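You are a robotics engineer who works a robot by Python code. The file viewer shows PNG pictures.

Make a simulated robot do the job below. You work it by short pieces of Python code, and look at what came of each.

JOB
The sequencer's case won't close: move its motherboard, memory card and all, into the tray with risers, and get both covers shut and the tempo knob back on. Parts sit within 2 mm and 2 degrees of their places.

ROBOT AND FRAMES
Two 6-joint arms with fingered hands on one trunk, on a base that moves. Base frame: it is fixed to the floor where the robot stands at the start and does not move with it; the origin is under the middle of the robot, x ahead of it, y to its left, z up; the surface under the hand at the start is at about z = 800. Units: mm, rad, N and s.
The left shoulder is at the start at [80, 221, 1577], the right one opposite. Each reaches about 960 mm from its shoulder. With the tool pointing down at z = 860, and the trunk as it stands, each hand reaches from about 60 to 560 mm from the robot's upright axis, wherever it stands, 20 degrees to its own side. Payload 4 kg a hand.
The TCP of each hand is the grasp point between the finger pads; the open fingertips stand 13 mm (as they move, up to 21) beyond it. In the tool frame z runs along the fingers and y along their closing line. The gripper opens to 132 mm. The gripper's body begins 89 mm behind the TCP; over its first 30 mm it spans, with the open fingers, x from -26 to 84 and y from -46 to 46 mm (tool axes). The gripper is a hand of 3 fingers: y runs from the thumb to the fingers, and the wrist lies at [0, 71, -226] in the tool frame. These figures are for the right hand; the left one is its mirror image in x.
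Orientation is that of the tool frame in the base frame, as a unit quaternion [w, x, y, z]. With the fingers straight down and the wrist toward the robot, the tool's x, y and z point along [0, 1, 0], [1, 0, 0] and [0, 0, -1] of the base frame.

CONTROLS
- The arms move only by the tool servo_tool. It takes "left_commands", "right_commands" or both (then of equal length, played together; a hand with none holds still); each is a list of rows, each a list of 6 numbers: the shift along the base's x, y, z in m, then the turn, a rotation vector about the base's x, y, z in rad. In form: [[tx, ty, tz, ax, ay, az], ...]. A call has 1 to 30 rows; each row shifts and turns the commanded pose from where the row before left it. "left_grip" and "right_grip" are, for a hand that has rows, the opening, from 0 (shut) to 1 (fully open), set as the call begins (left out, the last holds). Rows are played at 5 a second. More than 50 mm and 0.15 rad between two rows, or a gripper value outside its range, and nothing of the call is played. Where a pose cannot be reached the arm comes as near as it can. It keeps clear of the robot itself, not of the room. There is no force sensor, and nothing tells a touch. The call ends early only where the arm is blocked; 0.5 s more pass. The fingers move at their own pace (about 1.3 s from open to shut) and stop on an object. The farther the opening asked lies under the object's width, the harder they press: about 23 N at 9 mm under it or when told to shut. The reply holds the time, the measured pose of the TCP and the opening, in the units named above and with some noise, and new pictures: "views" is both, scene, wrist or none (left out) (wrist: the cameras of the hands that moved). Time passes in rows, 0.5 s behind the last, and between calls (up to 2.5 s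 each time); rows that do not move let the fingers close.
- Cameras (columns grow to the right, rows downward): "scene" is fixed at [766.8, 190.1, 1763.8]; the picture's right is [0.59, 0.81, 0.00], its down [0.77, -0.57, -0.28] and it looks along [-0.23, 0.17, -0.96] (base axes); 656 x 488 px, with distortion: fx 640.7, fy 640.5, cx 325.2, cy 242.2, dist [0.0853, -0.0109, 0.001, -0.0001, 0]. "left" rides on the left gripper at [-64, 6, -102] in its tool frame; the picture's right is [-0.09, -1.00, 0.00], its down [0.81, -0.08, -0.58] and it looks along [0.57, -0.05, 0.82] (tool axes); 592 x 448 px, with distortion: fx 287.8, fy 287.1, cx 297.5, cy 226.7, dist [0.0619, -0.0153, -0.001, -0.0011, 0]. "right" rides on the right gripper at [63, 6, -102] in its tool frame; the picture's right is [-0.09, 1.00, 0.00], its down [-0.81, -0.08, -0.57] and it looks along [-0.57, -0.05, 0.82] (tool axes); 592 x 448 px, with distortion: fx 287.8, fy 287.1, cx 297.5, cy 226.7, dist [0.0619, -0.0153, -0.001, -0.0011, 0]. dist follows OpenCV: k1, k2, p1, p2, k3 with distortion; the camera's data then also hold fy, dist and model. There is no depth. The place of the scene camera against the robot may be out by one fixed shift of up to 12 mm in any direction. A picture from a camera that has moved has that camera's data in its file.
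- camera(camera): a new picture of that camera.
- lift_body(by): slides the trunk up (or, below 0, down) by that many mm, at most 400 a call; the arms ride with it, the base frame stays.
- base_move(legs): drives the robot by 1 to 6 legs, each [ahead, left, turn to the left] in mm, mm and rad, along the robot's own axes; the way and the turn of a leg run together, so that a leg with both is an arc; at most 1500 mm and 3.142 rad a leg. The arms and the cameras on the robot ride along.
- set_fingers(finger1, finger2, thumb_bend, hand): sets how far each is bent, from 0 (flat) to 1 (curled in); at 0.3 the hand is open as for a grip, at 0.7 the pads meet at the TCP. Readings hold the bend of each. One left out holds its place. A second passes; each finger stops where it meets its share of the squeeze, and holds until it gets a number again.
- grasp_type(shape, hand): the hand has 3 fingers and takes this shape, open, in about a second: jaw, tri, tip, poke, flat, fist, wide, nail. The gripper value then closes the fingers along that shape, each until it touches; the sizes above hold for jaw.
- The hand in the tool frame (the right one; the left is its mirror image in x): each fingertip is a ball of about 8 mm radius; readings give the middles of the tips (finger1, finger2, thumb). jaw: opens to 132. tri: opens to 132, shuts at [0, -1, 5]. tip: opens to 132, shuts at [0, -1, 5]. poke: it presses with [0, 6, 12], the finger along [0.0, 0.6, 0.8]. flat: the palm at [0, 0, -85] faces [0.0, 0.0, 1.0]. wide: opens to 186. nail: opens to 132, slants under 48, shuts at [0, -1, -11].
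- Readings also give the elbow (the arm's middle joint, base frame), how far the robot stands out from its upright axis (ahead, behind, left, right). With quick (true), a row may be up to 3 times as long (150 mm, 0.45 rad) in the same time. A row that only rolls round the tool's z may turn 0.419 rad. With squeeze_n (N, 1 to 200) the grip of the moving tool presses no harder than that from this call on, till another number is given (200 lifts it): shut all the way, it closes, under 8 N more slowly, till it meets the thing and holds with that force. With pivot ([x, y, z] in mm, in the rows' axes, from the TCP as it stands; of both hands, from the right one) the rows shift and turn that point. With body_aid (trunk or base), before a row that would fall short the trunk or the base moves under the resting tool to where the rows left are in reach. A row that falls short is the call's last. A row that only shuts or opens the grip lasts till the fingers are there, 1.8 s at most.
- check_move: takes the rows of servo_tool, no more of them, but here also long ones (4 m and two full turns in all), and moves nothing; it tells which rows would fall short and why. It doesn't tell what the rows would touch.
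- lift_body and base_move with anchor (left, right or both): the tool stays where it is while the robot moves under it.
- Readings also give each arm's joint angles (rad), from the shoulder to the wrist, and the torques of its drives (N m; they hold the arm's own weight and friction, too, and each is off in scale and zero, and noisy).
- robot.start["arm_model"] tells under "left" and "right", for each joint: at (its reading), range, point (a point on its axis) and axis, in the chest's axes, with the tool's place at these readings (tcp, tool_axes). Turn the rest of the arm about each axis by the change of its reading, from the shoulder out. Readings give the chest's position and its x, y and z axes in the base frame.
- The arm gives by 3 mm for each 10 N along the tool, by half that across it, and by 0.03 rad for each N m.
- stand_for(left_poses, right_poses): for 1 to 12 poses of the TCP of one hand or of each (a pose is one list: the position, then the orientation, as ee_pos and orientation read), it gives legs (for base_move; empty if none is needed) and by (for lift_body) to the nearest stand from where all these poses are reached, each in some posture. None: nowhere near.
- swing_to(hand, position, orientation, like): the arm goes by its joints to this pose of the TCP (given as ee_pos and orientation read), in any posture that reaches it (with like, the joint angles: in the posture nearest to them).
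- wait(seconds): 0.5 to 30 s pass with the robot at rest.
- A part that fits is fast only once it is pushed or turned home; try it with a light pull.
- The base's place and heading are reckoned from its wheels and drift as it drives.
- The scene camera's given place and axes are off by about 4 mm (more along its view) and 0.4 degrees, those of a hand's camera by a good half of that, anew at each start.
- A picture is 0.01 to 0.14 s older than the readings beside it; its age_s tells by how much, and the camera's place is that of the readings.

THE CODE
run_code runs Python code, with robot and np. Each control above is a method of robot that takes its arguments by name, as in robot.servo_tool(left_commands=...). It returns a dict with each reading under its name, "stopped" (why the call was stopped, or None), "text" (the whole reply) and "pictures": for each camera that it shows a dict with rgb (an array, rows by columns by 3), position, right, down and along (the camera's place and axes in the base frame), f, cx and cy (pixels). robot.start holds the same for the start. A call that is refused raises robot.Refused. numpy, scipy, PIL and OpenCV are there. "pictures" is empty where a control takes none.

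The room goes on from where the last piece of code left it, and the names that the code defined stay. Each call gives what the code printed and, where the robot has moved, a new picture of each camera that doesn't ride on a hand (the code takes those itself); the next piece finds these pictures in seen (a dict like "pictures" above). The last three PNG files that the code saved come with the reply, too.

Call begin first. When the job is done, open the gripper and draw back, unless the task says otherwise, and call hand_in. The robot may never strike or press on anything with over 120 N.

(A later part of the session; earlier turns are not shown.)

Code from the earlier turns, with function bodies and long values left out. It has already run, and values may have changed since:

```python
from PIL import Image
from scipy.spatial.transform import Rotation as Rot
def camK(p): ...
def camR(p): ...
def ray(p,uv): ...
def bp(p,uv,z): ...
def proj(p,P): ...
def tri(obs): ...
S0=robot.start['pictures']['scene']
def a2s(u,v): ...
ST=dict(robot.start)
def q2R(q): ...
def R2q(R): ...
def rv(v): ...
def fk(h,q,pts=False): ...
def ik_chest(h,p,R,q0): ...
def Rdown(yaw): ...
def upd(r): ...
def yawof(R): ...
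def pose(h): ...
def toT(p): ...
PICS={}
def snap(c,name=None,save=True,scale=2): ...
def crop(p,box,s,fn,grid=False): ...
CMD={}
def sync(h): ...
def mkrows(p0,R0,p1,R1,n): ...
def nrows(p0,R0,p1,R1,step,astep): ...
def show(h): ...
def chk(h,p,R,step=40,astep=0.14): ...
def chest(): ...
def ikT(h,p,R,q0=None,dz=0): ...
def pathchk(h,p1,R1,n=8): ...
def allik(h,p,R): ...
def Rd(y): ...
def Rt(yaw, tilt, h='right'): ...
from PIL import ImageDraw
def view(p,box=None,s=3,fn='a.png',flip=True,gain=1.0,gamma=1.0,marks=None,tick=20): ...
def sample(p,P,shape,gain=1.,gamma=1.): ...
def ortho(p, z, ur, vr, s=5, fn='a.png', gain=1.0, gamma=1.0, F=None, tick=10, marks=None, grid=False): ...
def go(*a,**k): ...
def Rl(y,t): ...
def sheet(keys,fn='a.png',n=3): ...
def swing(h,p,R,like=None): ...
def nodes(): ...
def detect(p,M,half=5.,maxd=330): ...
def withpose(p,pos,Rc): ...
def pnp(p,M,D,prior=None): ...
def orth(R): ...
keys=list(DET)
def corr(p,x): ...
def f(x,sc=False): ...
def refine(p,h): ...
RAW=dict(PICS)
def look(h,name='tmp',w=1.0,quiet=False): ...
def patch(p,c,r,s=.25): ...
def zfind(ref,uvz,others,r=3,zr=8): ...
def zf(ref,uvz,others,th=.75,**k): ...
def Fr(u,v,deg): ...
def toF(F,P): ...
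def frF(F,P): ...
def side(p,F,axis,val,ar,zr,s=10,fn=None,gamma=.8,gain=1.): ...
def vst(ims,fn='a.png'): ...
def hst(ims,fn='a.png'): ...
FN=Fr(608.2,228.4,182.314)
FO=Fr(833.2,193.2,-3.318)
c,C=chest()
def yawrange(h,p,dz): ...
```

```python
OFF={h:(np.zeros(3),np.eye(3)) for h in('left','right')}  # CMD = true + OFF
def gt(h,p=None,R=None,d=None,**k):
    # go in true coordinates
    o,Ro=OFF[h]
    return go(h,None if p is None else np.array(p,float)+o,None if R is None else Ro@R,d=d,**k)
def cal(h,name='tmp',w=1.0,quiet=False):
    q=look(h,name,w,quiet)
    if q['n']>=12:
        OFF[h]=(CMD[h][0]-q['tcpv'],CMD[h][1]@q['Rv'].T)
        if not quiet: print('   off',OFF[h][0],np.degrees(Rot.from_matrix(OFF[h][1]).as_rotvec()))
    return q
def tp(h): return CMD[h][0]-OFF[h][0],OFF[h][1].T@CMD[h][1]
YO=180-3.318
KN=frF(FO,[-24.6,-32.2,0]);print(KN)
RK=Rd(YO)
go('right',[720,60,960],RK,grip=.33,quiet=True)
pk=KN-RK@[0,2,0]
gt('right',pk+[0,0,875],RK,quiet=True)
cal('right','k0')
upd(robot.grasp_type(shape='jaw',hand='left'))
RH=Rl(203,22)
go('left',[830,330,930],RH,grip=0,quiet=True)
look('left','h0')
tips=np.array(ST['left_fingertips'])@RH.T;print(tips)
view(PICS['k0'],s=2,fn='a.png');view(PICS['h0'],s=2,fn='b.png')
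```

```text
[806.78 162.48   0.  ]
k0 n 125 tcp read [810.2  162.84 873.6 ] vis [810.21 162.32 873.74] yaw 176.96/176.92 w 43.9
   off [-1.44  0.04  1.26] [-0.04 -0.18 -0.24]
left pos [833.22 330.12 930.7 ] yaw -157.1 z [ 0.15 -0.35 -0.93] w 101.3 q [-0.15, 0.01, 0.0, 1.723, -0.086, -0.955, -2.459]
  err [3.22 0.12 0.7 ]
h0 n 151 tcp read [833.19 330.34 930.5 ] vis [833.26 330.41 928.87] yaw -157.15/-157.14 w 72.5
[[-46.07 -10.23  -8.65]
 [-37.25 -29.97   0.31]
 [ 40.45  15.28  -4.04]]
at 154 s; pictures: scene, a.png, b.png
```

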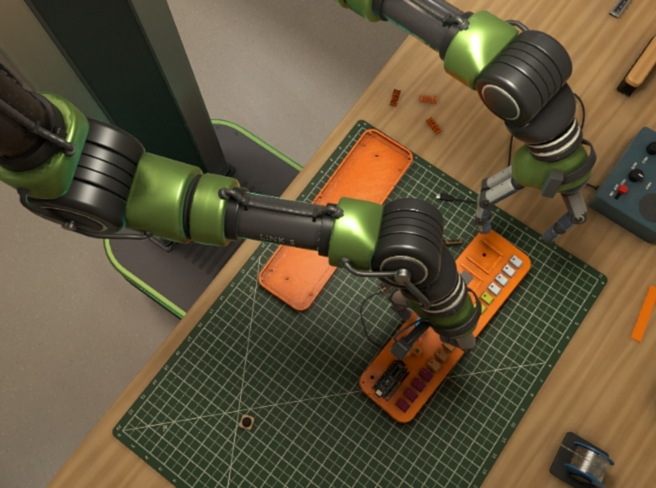

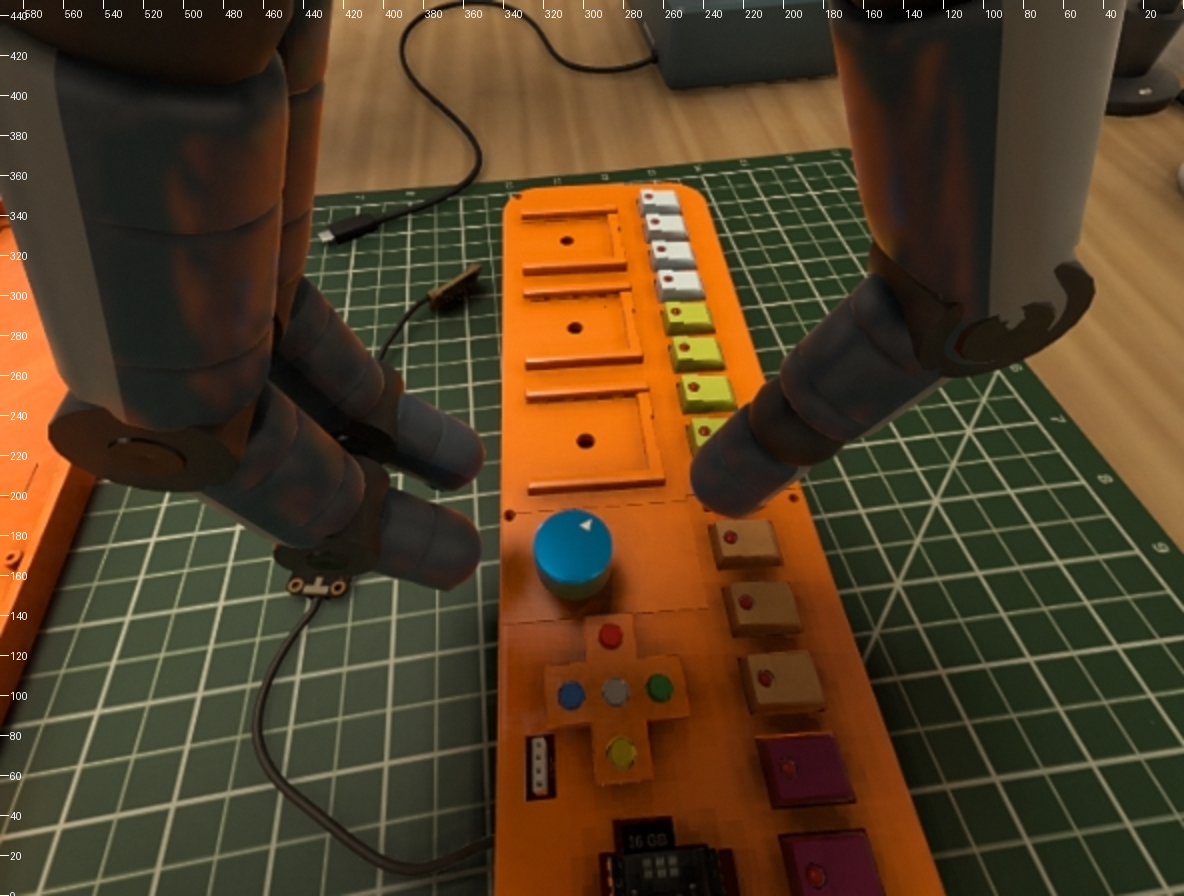

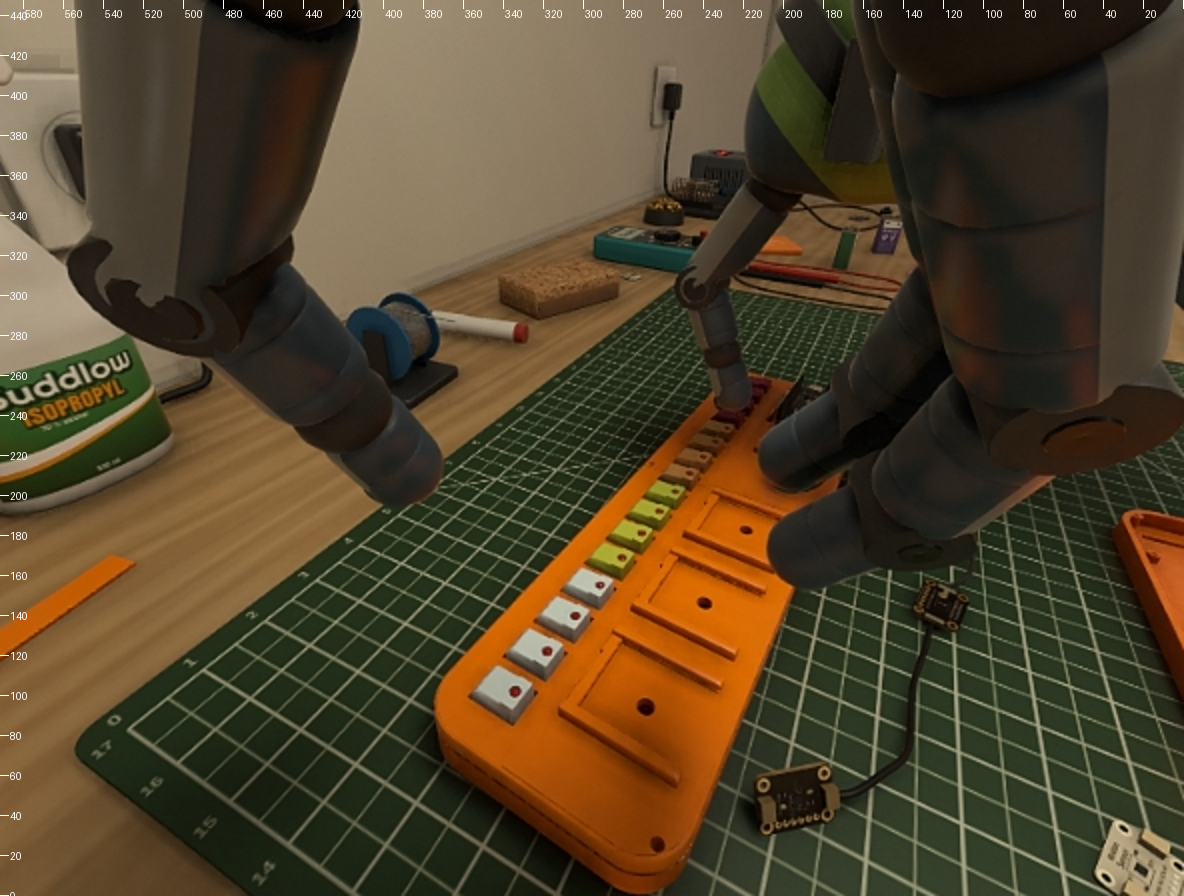

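```python
def grip(h,g,**k):
    r=upd(robot.servo_tool(**{h+'_commands':[[0.]*6],h+'_grip':float(g)},**k))
    print(h,'w',ST[h+'_grip_width'],ST[h+'_fingertips'],ST[h+'_bend'],'t',ST['t'])
grip('left',0)
upd(robot.wait(seconds=1));print(ST['left_grip_width'],ST['left_fingertips'])
tips=np.array(ST['left_fingertips'])@RH.T;print(tips)
```

```text
left w 0.0 [[-11.7, 4.5, 4.3], [12.2, 4.0, 4.2], [-0.4, -0.9, 1.7]] [0.72, 0.72, 0.71] t 156.8
0.0 [[-11.6, 2.9, 4.6], [12.3, 2.4, 3.9], [0.0, -0.4, 0.9]]
[[ -6.2    7.18  -8.61]
 [  2.82 -12.78   0.99]
 [  0.5   -0.15  -0.83]]
at 158 s; pictures: scene
```

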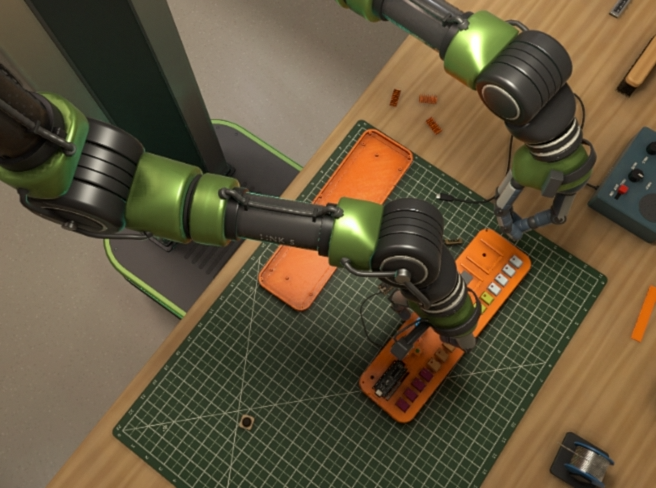

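```python
HP=frF(FO,[-16,58,833])-tips[0]
gt('left',HP+[0,0,15],RH,quiet=True)
cal('left','h1')
gt('right',pk+[0,0,853],RK,quiet=True)
cal('right','k1')
view(PICS['k1'],(150,80,450,300),s=4,fn='a.png',marks=proj(PICS['k1'],np.array(ST['right_fingertips'])@PICS['k1']['Rv'].T+PICS['k1']['tcpv']));view(PICS['h1'],s=2,fn='b.png')
print(HP)
```

```text
h1 n 101 tcp read [826.06 243.49 857.3 ] vis [826.52 244.53 857.36] yaw -157.15/-157.11 w 0.0
   off [ 0.27  0.32 -0.75] [0.01 0.09 0.11]
k1 n 97 tcp read [808.08 160.78 854.6 ] vis [808.27 161.18 853.85] yaw 176.55/176.42 w 43.9
   off [-0.93  1.22  0.41] [-0.09 -0.41  0.02]
[826.78 244.85 841.61]
at 162 s; pictures: scene, a.png, b.png
```

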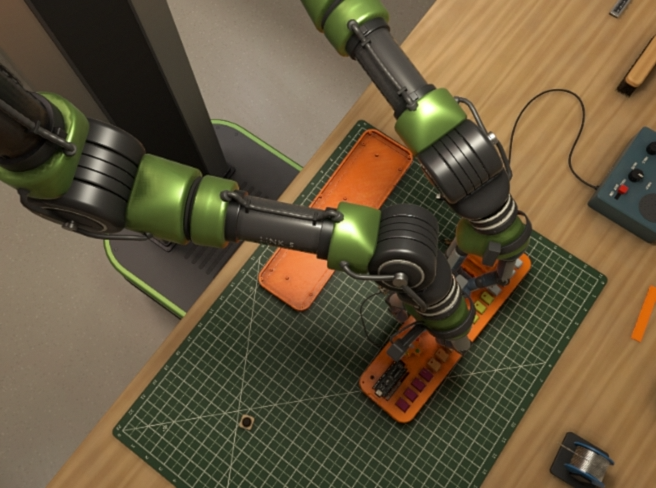

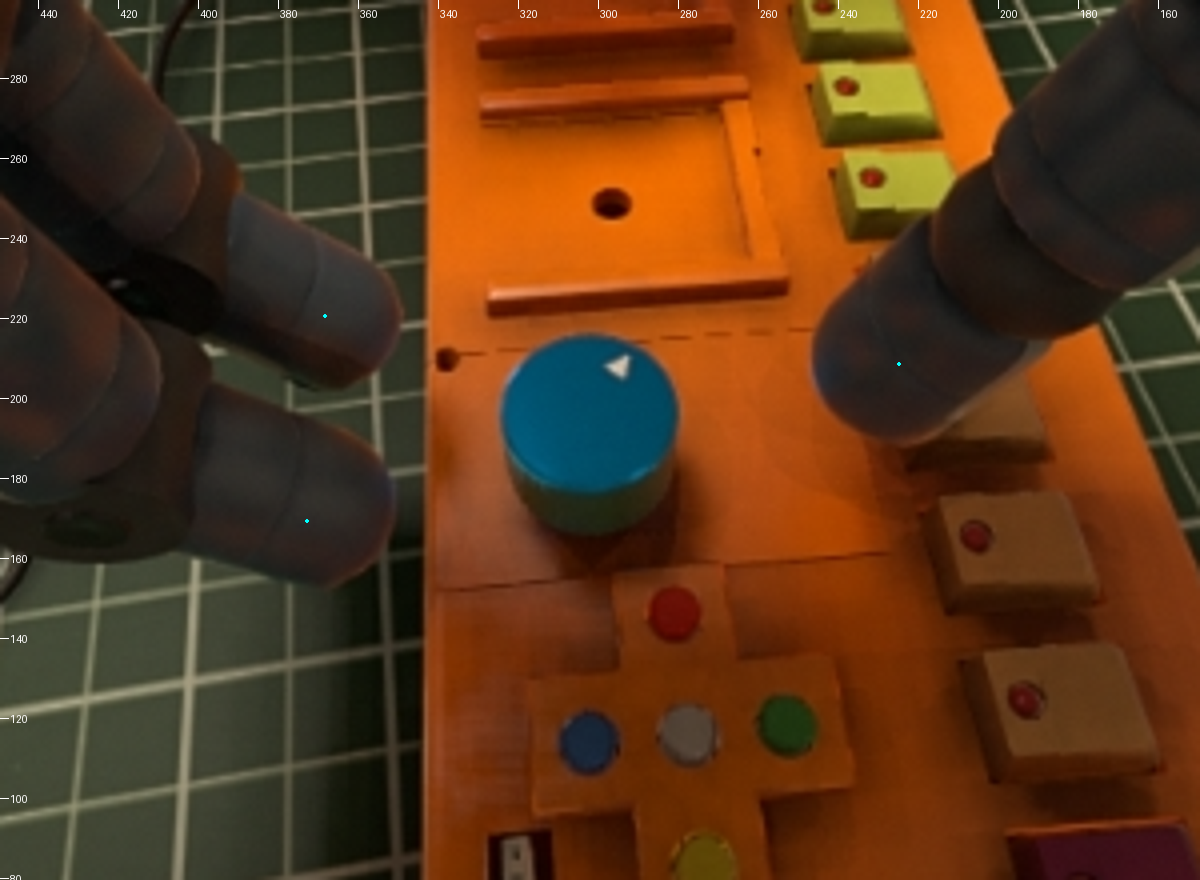

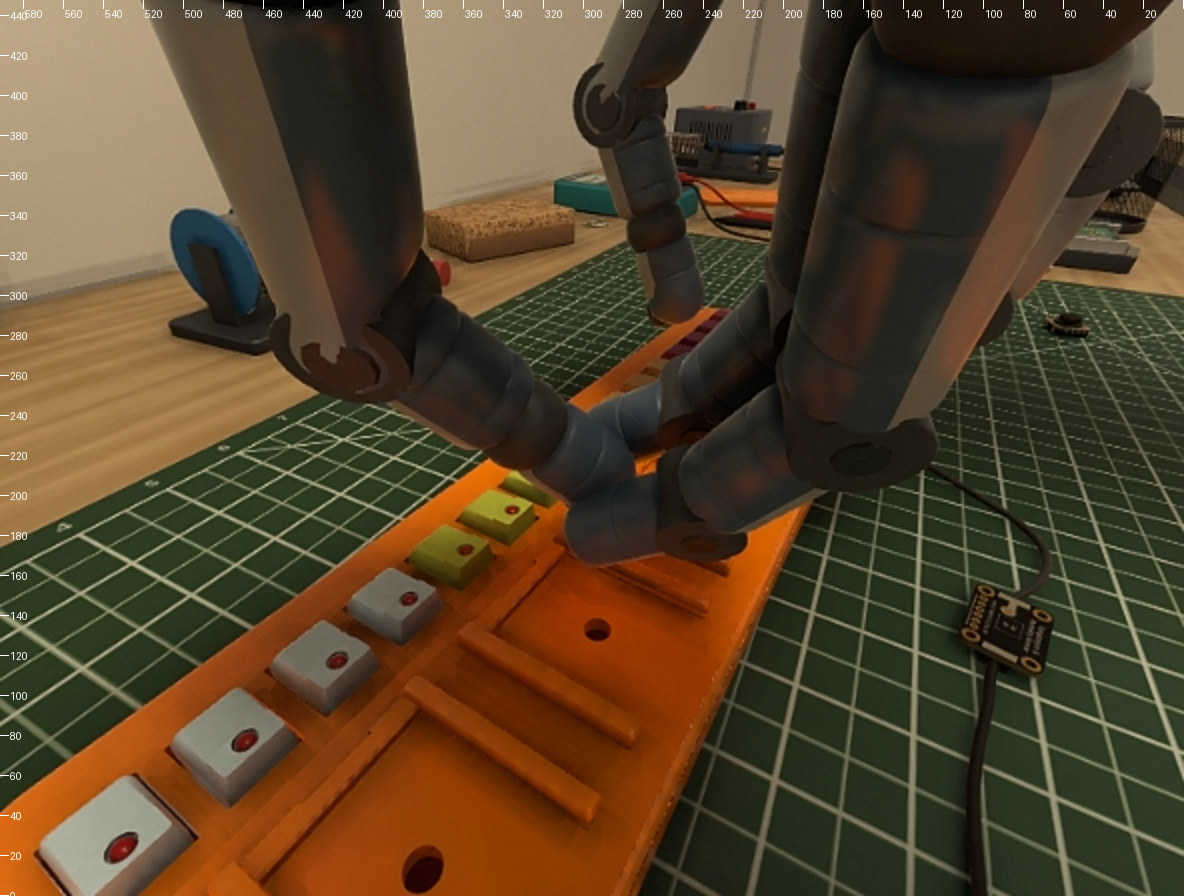

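```python
def tipsW(h,q): return np.array(ST[h+'_fingertips'])@q['Rv'].T+q['tcpv']
gt('left',HP+[0,0,1.5],RH,step=5,quiet=True)
q=look('left','h2');print(ST['left_joint torques'],ST['left_fingertips'])
gt('left',HP+[0,0,-3.5],RH,step=2,quiet=True)
q=look('left','h3');print(ST['left_joint torques'],ST['left_fingertips'])
gt('right',pk+[0,0,841.5],RK,step=5,quiet=True)
q=cal('right','k2');print(toF(FO,tipsW('right',q)))
view(PICS['k2'],(150,80,450,300),s=4,fn='a.png')
```

```text
h2 n 80 tcp read [827.19 244.4  843.8 ] vis [827.4  244.49 842.96] yaw -157.04/-157.10 w 0.0
[-0.28, 12.24, 0.35, 4.49, -0.34, 0.29, 0.07] [[-12.0, 3.4, 3.4], [12.3, 2.4, 3.9], [0.0, -0.4, 0.9]]
left pos [828.28 243.53 843.1 ] yaw -157.1 z [ 0.15 -0.35 -0.93] w 0.0 q [-0.363, 0.068, 0.0, 1.4, -0.33, -0.735, -2.105]
  err [ 1.23 -1.63  5.74]
h3 n 78 tcp read [828.28 243.53 843.  ] vis [827.96 244.91 842.31] yaw -157.04/-157.08 w 0.0
[1.0, 9.2, 0.27, 2.74, -0.77, -0.42, -0.39] [[-11.2, 2.1, 3.3], [12.3, 2.4, 3.9], [0.0, -0.4, 0.9]]
k2 n 72 tcp read [808.2  162.84 843.  ] vis [809.46 162.24 841.46] yaw 176.87/176.92 w 43.9
   off [-1.62  1.34  0.45] [-0.46 -0.27 -0.22]
[[-52.05 -44.67 836.52]
 [-52.05 -19.97 835.98]
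 [  9.5  -31.92 837.13]]
at 168 s; pictures: scene, a.png
```

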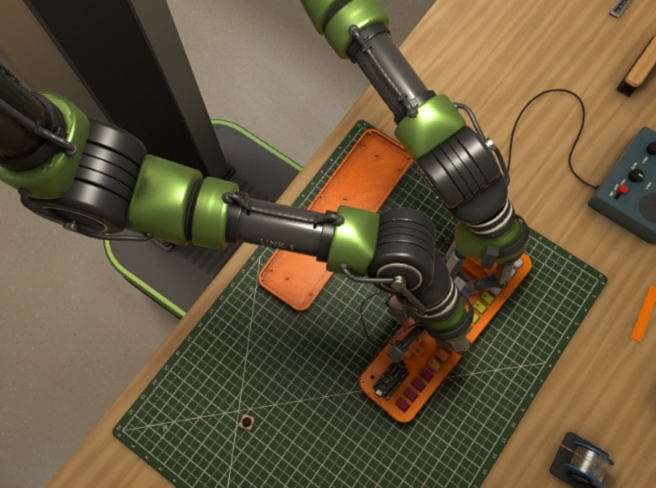

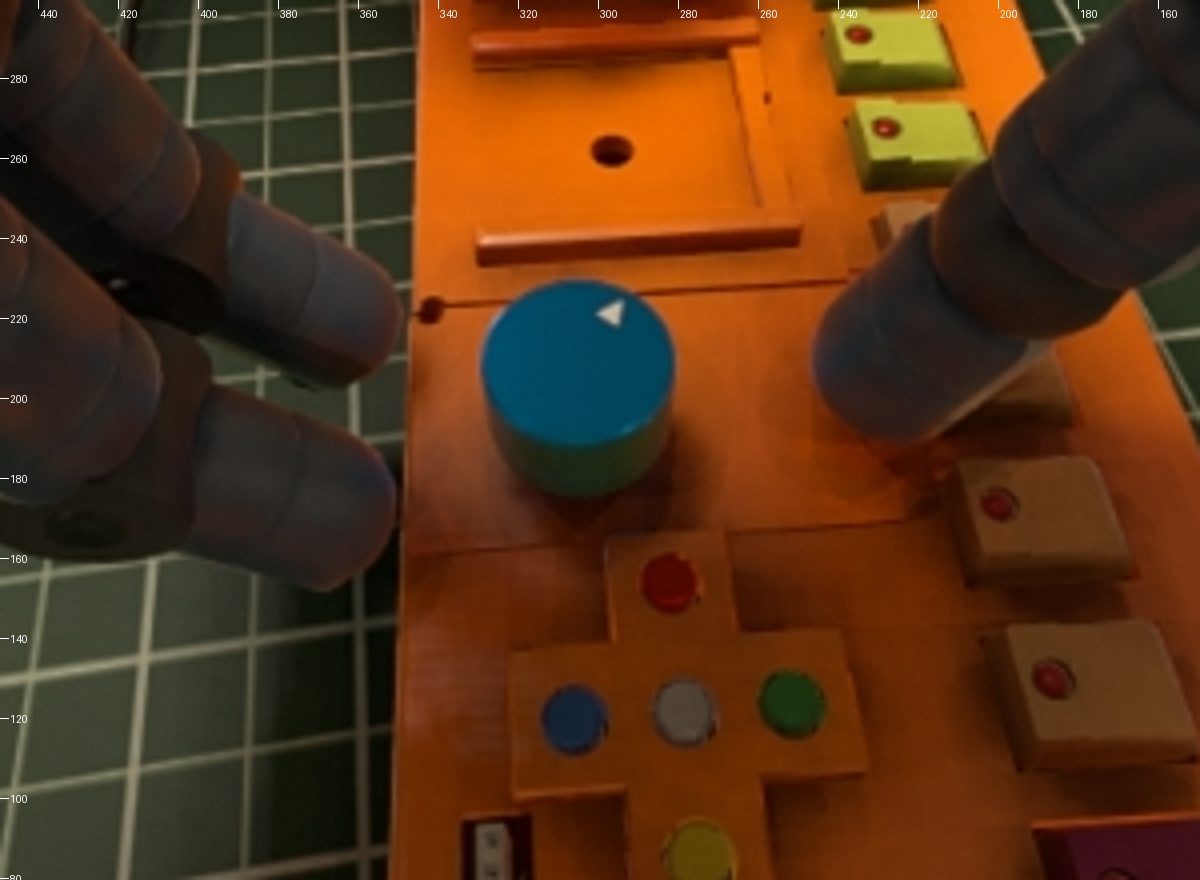

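```python
grip('right',0,squeeze_n=15)
q=look('right','k3');print(toF(FO,tipsW('right',q)),ST['right_joint torques'])
view(PICS['k3'],(150,80,450,300),s=4,fn='a.png')
```

```text
right w 11.5 [[11.2, 15.2, 4.5], [-11.2, 13.5, 5.1], [0.8, -13.5, 3.8]] [0.66, 0.67, 0.67] t 169.5
k3 n 70 tcp read [808.26 163.03 842.7 ] vis [809.51 162.48 841.13] yaw 176.80/176.92 w 10.3
[[-37.02 -43.27 836.54]
 [-34.32 -19.66 836.1 ]
 [ -9.17 -31.86 836.75]] [-1.9, 12.99, 0.11, 7.99, -0.49, 0.46, 0.06]
at 170 s; pictures: scene, a.png
```

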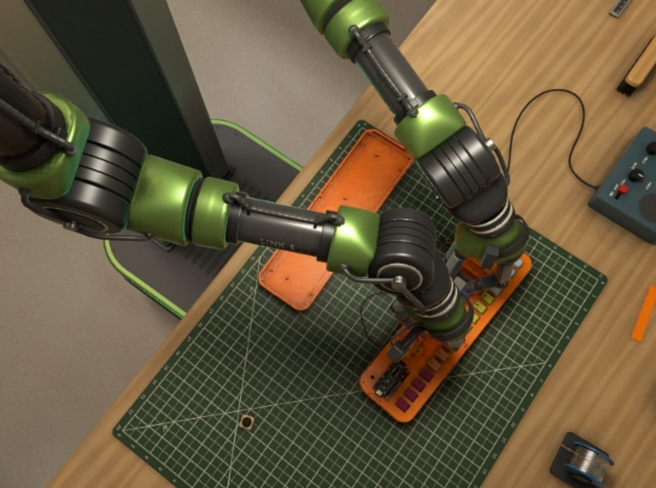

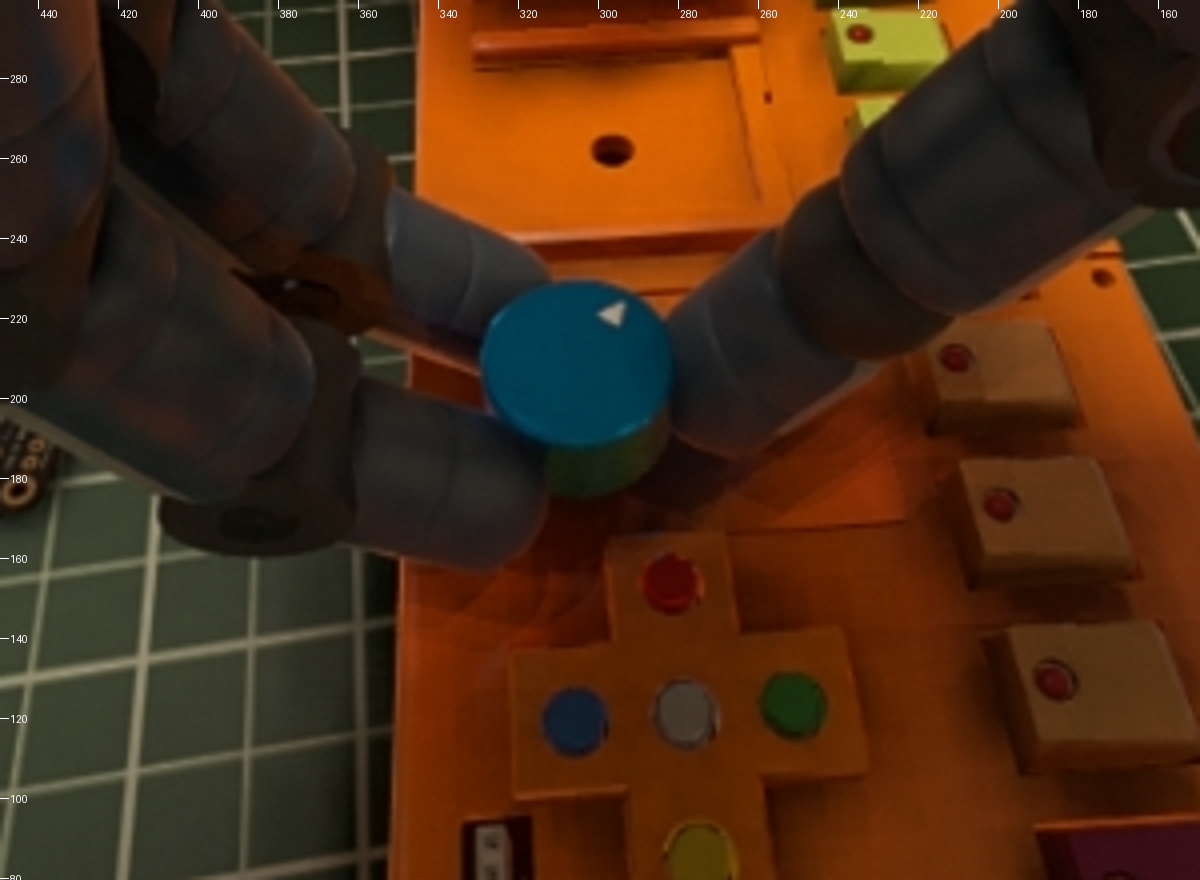

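```python
go('left',d=[0,0,-2.5],step=2,check=False,quiet=True)
ims=[]
for i in range(3):
    go('right',d=[0,0,2.5],step=1.25,quiet=True)
    q=look('right','k4_%d'%i,w=.5);print(ST['right_joint torques'],ST['left_joint torques'],pose('left')[0])
    ims.append(view(q,(220,100,380,280),s=4,fn=None))
hst(ims)
```

```text
left pos [828.22 243.02 843.4 ] yaw -157.0 z [ 0.15 -0.35 -0.93] w 0.0 q [-0.365, 0.07, 0.0, 1.395, -0.335, -0.735, -2.098]
  err [ 1.17 -2.14  8.54]
k4_0 n 67 tcp read [806.92 163.77 841.7 ] vis [808.59 162.69 841.46] yaw 176.80/176.90 w 11.0
[-1.94, 14.02, 0.35, 9.94, -0.54, 0.54, 0.03] [0.42, 7.38, 0.39, 1.19, -0.55, -0.67, -0.28] [828.94 243.64 841.3 ]
k4_1 n 74 tcp read [808.08 162.77 845.6 ] vis [808.9  163.19 845.69] yaw 176.87/176.93 w 11.9
[-2.8, 12.11, 0.19, 7.16, 0.05, 0.45, 0.24] [-0.19, 6.42, 0.5, 1.33, -0.42, -1.04, -0.32] [829.23 243.55 841.2 ]
k4_2 n 75 tcp read [807.36 164.15 849.7 ] vis [808.89 163.23 848.53] yaw 176.87/176.93 w 11.2
[-2.39, 13.76, 0.23, 7.76, -0.24, 0.7, 0.23] [-0.2, 6.34, 0.36, 1.43, -0.47, -1.07, -0.32] [829.23 243.55 841.2 ]
at 174 s; pictures: scene, a.png
```

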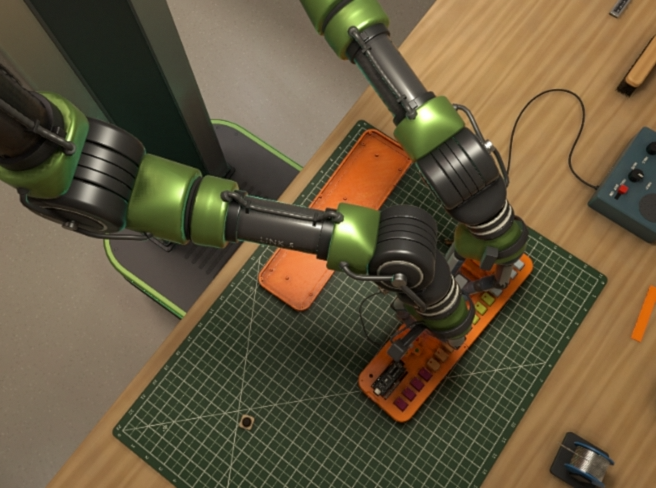

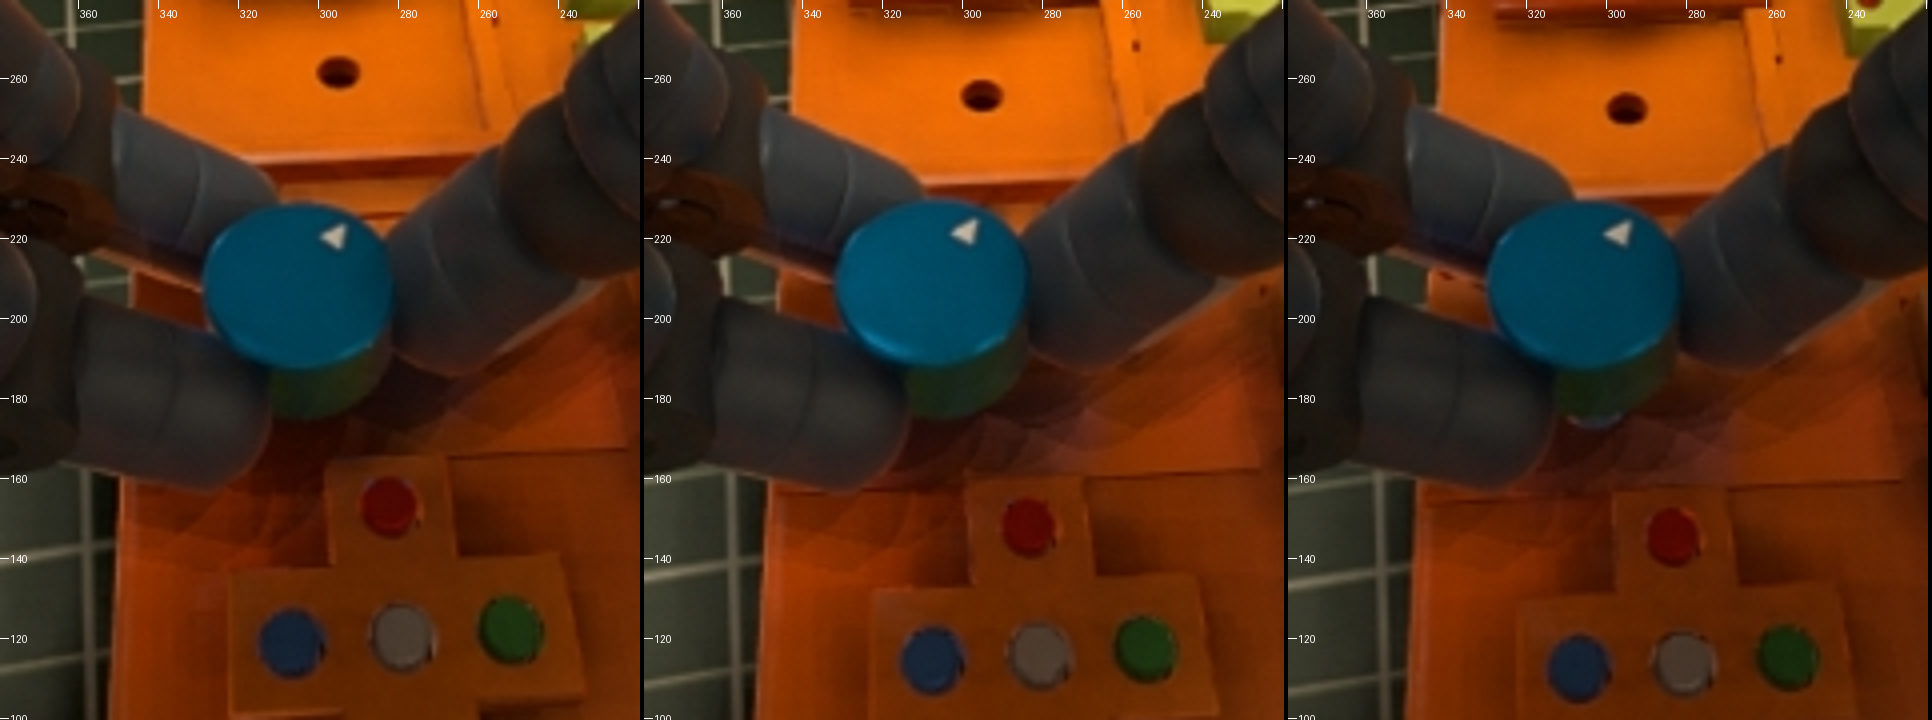

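```python
go('right',d=[0,0,20],step=3,quiet=True)
q=look('right','k5')
go('left',d=[0,0,12],step=3,quiet=True,check=False)
go('left',d=[0,25,40],quiet=True)
q=cal('left','h4')
view(PICS['k5'],(200,60,400,260),s=6,fn='a.png')
view(PICS['h4'],s=2,fn='b.png')
```

```text
k5 n 100 tcp read [807.79 163.18 868.8 ] vis [808.78 163.64 869.29] yaw 176.87/176.92 w 11.2
h4 n 137 tcp read [825.36 270.96 886.2 ] vis [825.57 271.85 885.99] yaw -157.14/-157.12 w 0.0
   off [ 1.48 -1.69  0.86] [0.03 0.18 0.23]
at 180 s; pictures: scene, a.png, b.png
```

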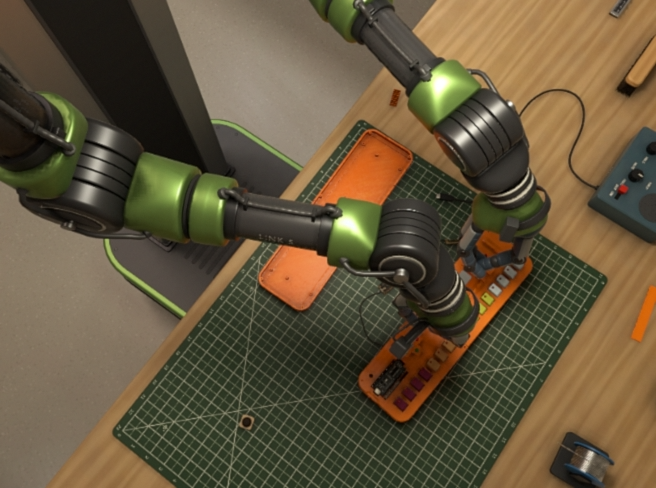

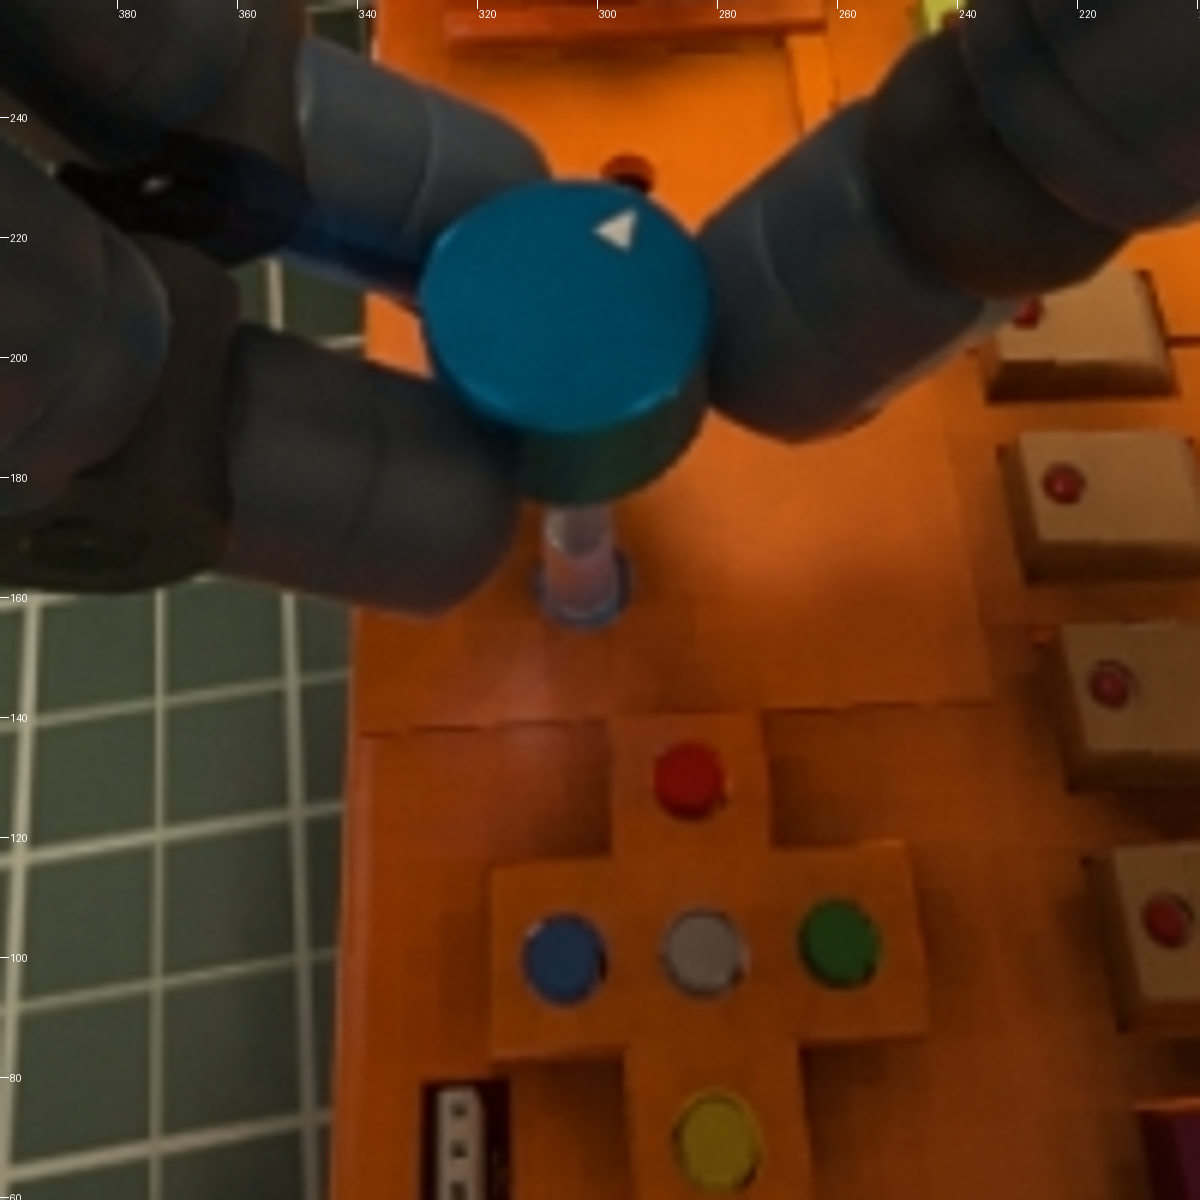

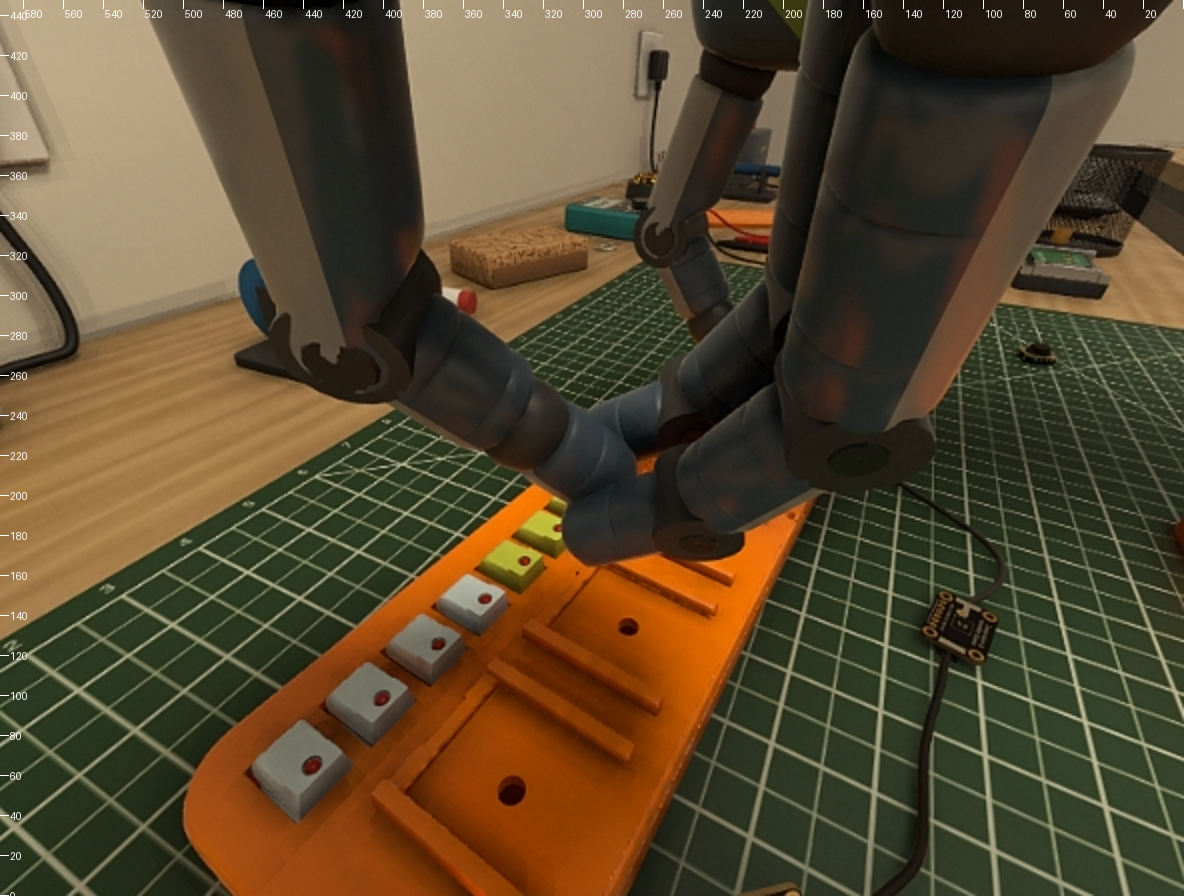

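```python
go('left',[830,330,920],Rl(205,35),grip=1,quiet=True)
go('right',d=[0,0,50],quiet=True)
go('right',[830,215,925],Rt(165,42),step=20,astep=.08,quiet=True)
go('left',[830,290,905],Rl(200,35),quiet=True)
q=look('left','h5');q2=look('right','k6',w=0)
view(q,s=2,fn='a.png',gamma=.7)
uv=proj(q,q2['tcp'])[0].astype(int)
view(q,(uv[0]-50,uv[1]-50,uv[0]+50,uv[1]+50),s=10,fn='b.png',gamma=.6)
```

```text
h5 n 98 tcp read [830.73 292.44 906.  ] vis [830.55 292.85 904.72] yaw -159.93/-159.94 w 131.5
k6 n 75 tcp read [831.55 215.88 925.2 ] vis [831.48 214.42 923.65] yaw 165.38/165.35 w 10.7
at 188 s; pictures: scene, a.png, b.png
```

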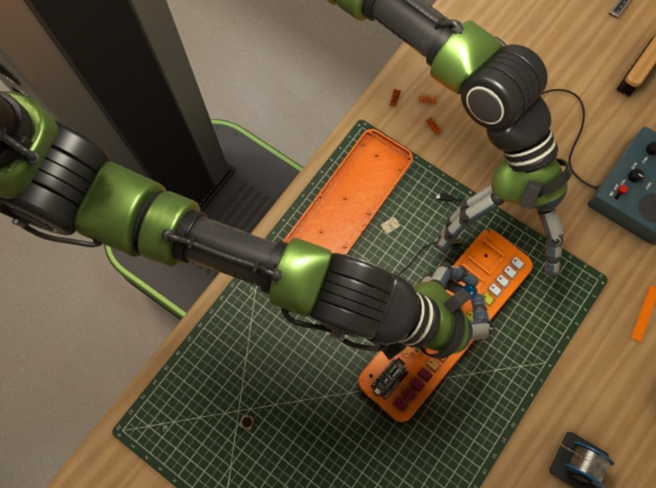

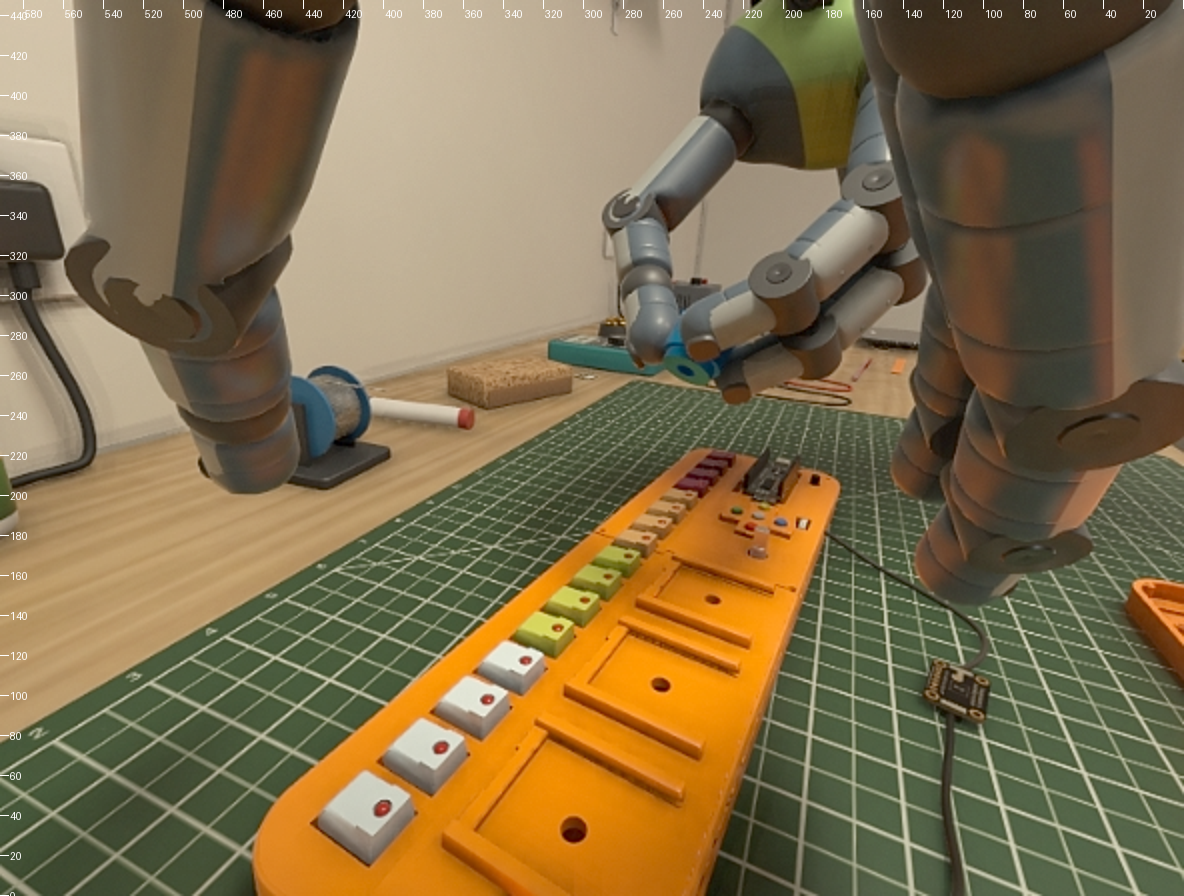

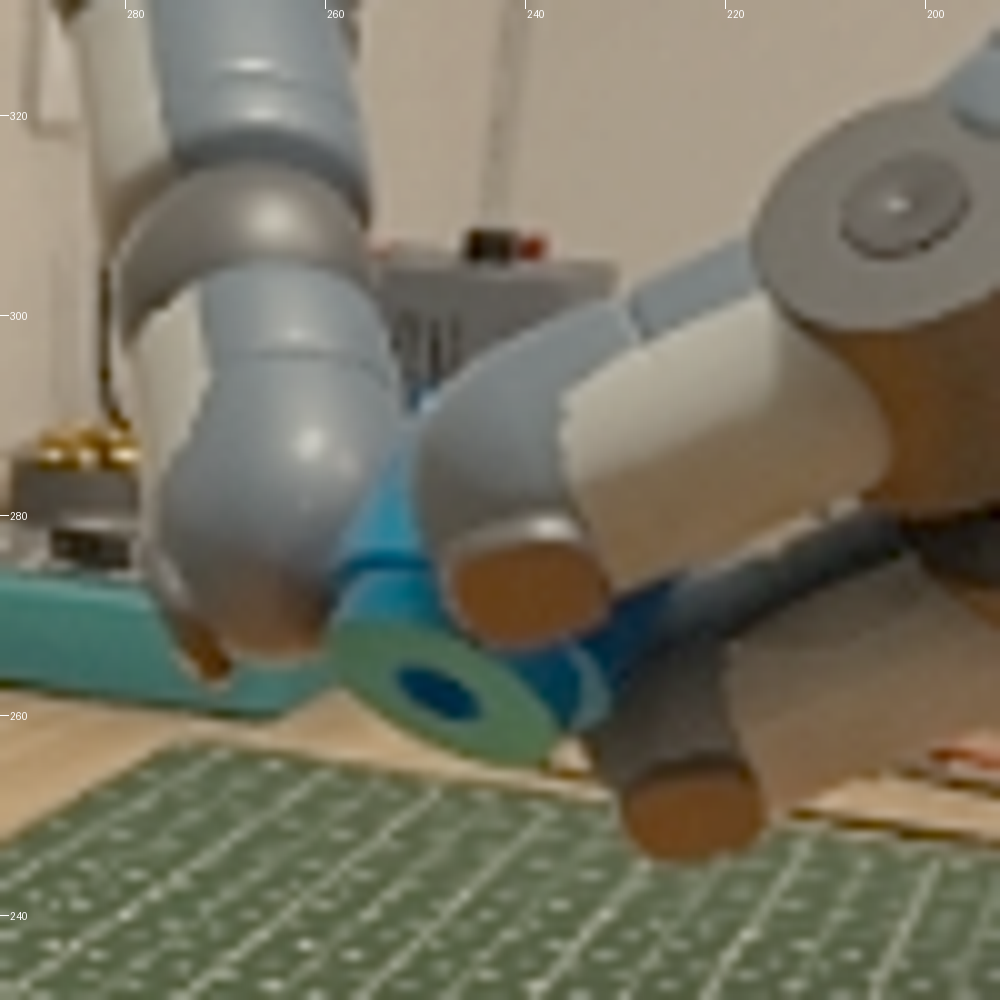

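```python
q=PICS['h5'];q2=PICS['k6']
ax0=q2['tcpv']+q2['Rv']@[-.15,2.7,0];axd=q2['Rv'][:,2]
ts=np.arange(5,25,.1);e=np.linalg.norm(proj(q,ax0+ts[:,None]*axd)-[248.6,262],axis=1);print('knob bottom tool z',ts[e.argmin()],e.min())
go('left',[780,400,960],Rl(205,10),quiet=True)
go('right',[790,100,920],Rt(165,10),step=20,astep=.08,quiet=True)
def rect(F,x0,x1,y0,y1,z=0): return frF(F,[[x0,y0,z],[x1,y0,z],[x1,y1,z],[x0,y1,z]])
SC=toT(S0)
PA=Fr(790,-85,160);PB=Fr(600,-65,163)
im=ortho(SC,802,(500,1020),(-300,450),s=2,fn=None,tick=50);dr=ImageDraw.Draw(im)
def poly(P,c): dr.polygon([((450-v)*2,(1020-u)*2) for u,v,_ in P],outline=c)
poly(rect(PA,-45.5,45.5,-72,72),'red');poly(rect(PB,-45.5,45.5,-84,84),'red');poly(rect(PA,-72,72,-22,22),'yellow');poly(rect(PB,-72,72,-22,22),'yellow')
poly(rect(FN,-45.5,45.5,-155,155),'cyan');poly(rect(FO,-45.5,45.5,-155,155),'cyan');im.save('a.png')
def simpath(h,wps,q0,dz=0,n=6):
    q=np.array(q0,float);out=[]
    for (p0,y0),(p1,y1) in zip(wps[:-1],wps[1:]):
        mm=9;ee=0
        for i in range(n+1):
            t=i/n;q,e,m=ikT(h,np.array(p0)*(1-t)+np.array(p1)*t,Rd(y0+(y1-y0)*t),q,dz=dz);mm=min(mm,m);ee=max(ee,e)
        out.append('%.2f/%.3f'%(mm,ee))
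    return out,q
for dz in(40,65,85):
    print(dz,simpath('right',[([828,110,826],177),([828,110,860],177),([800,-10,860],100),([790,-85,850],-20),([790,-85,812],-20)],ST['right_joint angles'],dz))
    print(dz,simpath('left',[([837,265,826],177),([837,265,860],177),([720,200,870],260),([620,0,860],330),([600,-65,812],343)],ST['left_joint angles'],dz))
```

```text
knob bottom tool z 13.59999999999997 0.03143854335459296
40 (['0.39/0.000', '0.39/0.000', '0.02/0.000', '0.03/0.000'], array([ 0.21,  0.51,  0.  ,  0.58,  0.11, -1.78,  0.15]))
40 (['0.31/0.000', '0.24/0.000', '0.05/0.012', '0.18/0.212'], array([-1.05,  0.75,  0.  ,  0.21,  0.44, -1.39,  0.54]))
65 (['0.43/0.000', '0.43/0.000', '0.14/0.000', '0.15/0.019'], array([ 0.21,  0.66,  0.  ,  0.21,  0.1 , -1.55,  0.13]))
65 (['0.34/0.000', '0.31/0.000', '0.16/0.066', '0.18/0.273'], array([-1.05,  0.72,  0.  ,  0.21,  0.44, -1.32,  0.52]))
85 (['0.47/0.000', '0.47/0.000', '0.26/0.000', '0.18/0.071'], array([ 0.21,  0.64,  0.  ,  0.21,  0.1 , -1.49,  0.12]))
85 (['0.38/0.000', '0.37/0.000', '0.18/0.112', '0.18/0.324'], array([-1.05,  0.7 ,  0.  ,  0.21,  0.45, -1.27,  0.51]))
at 191 s; pictures: scene, a.png
```

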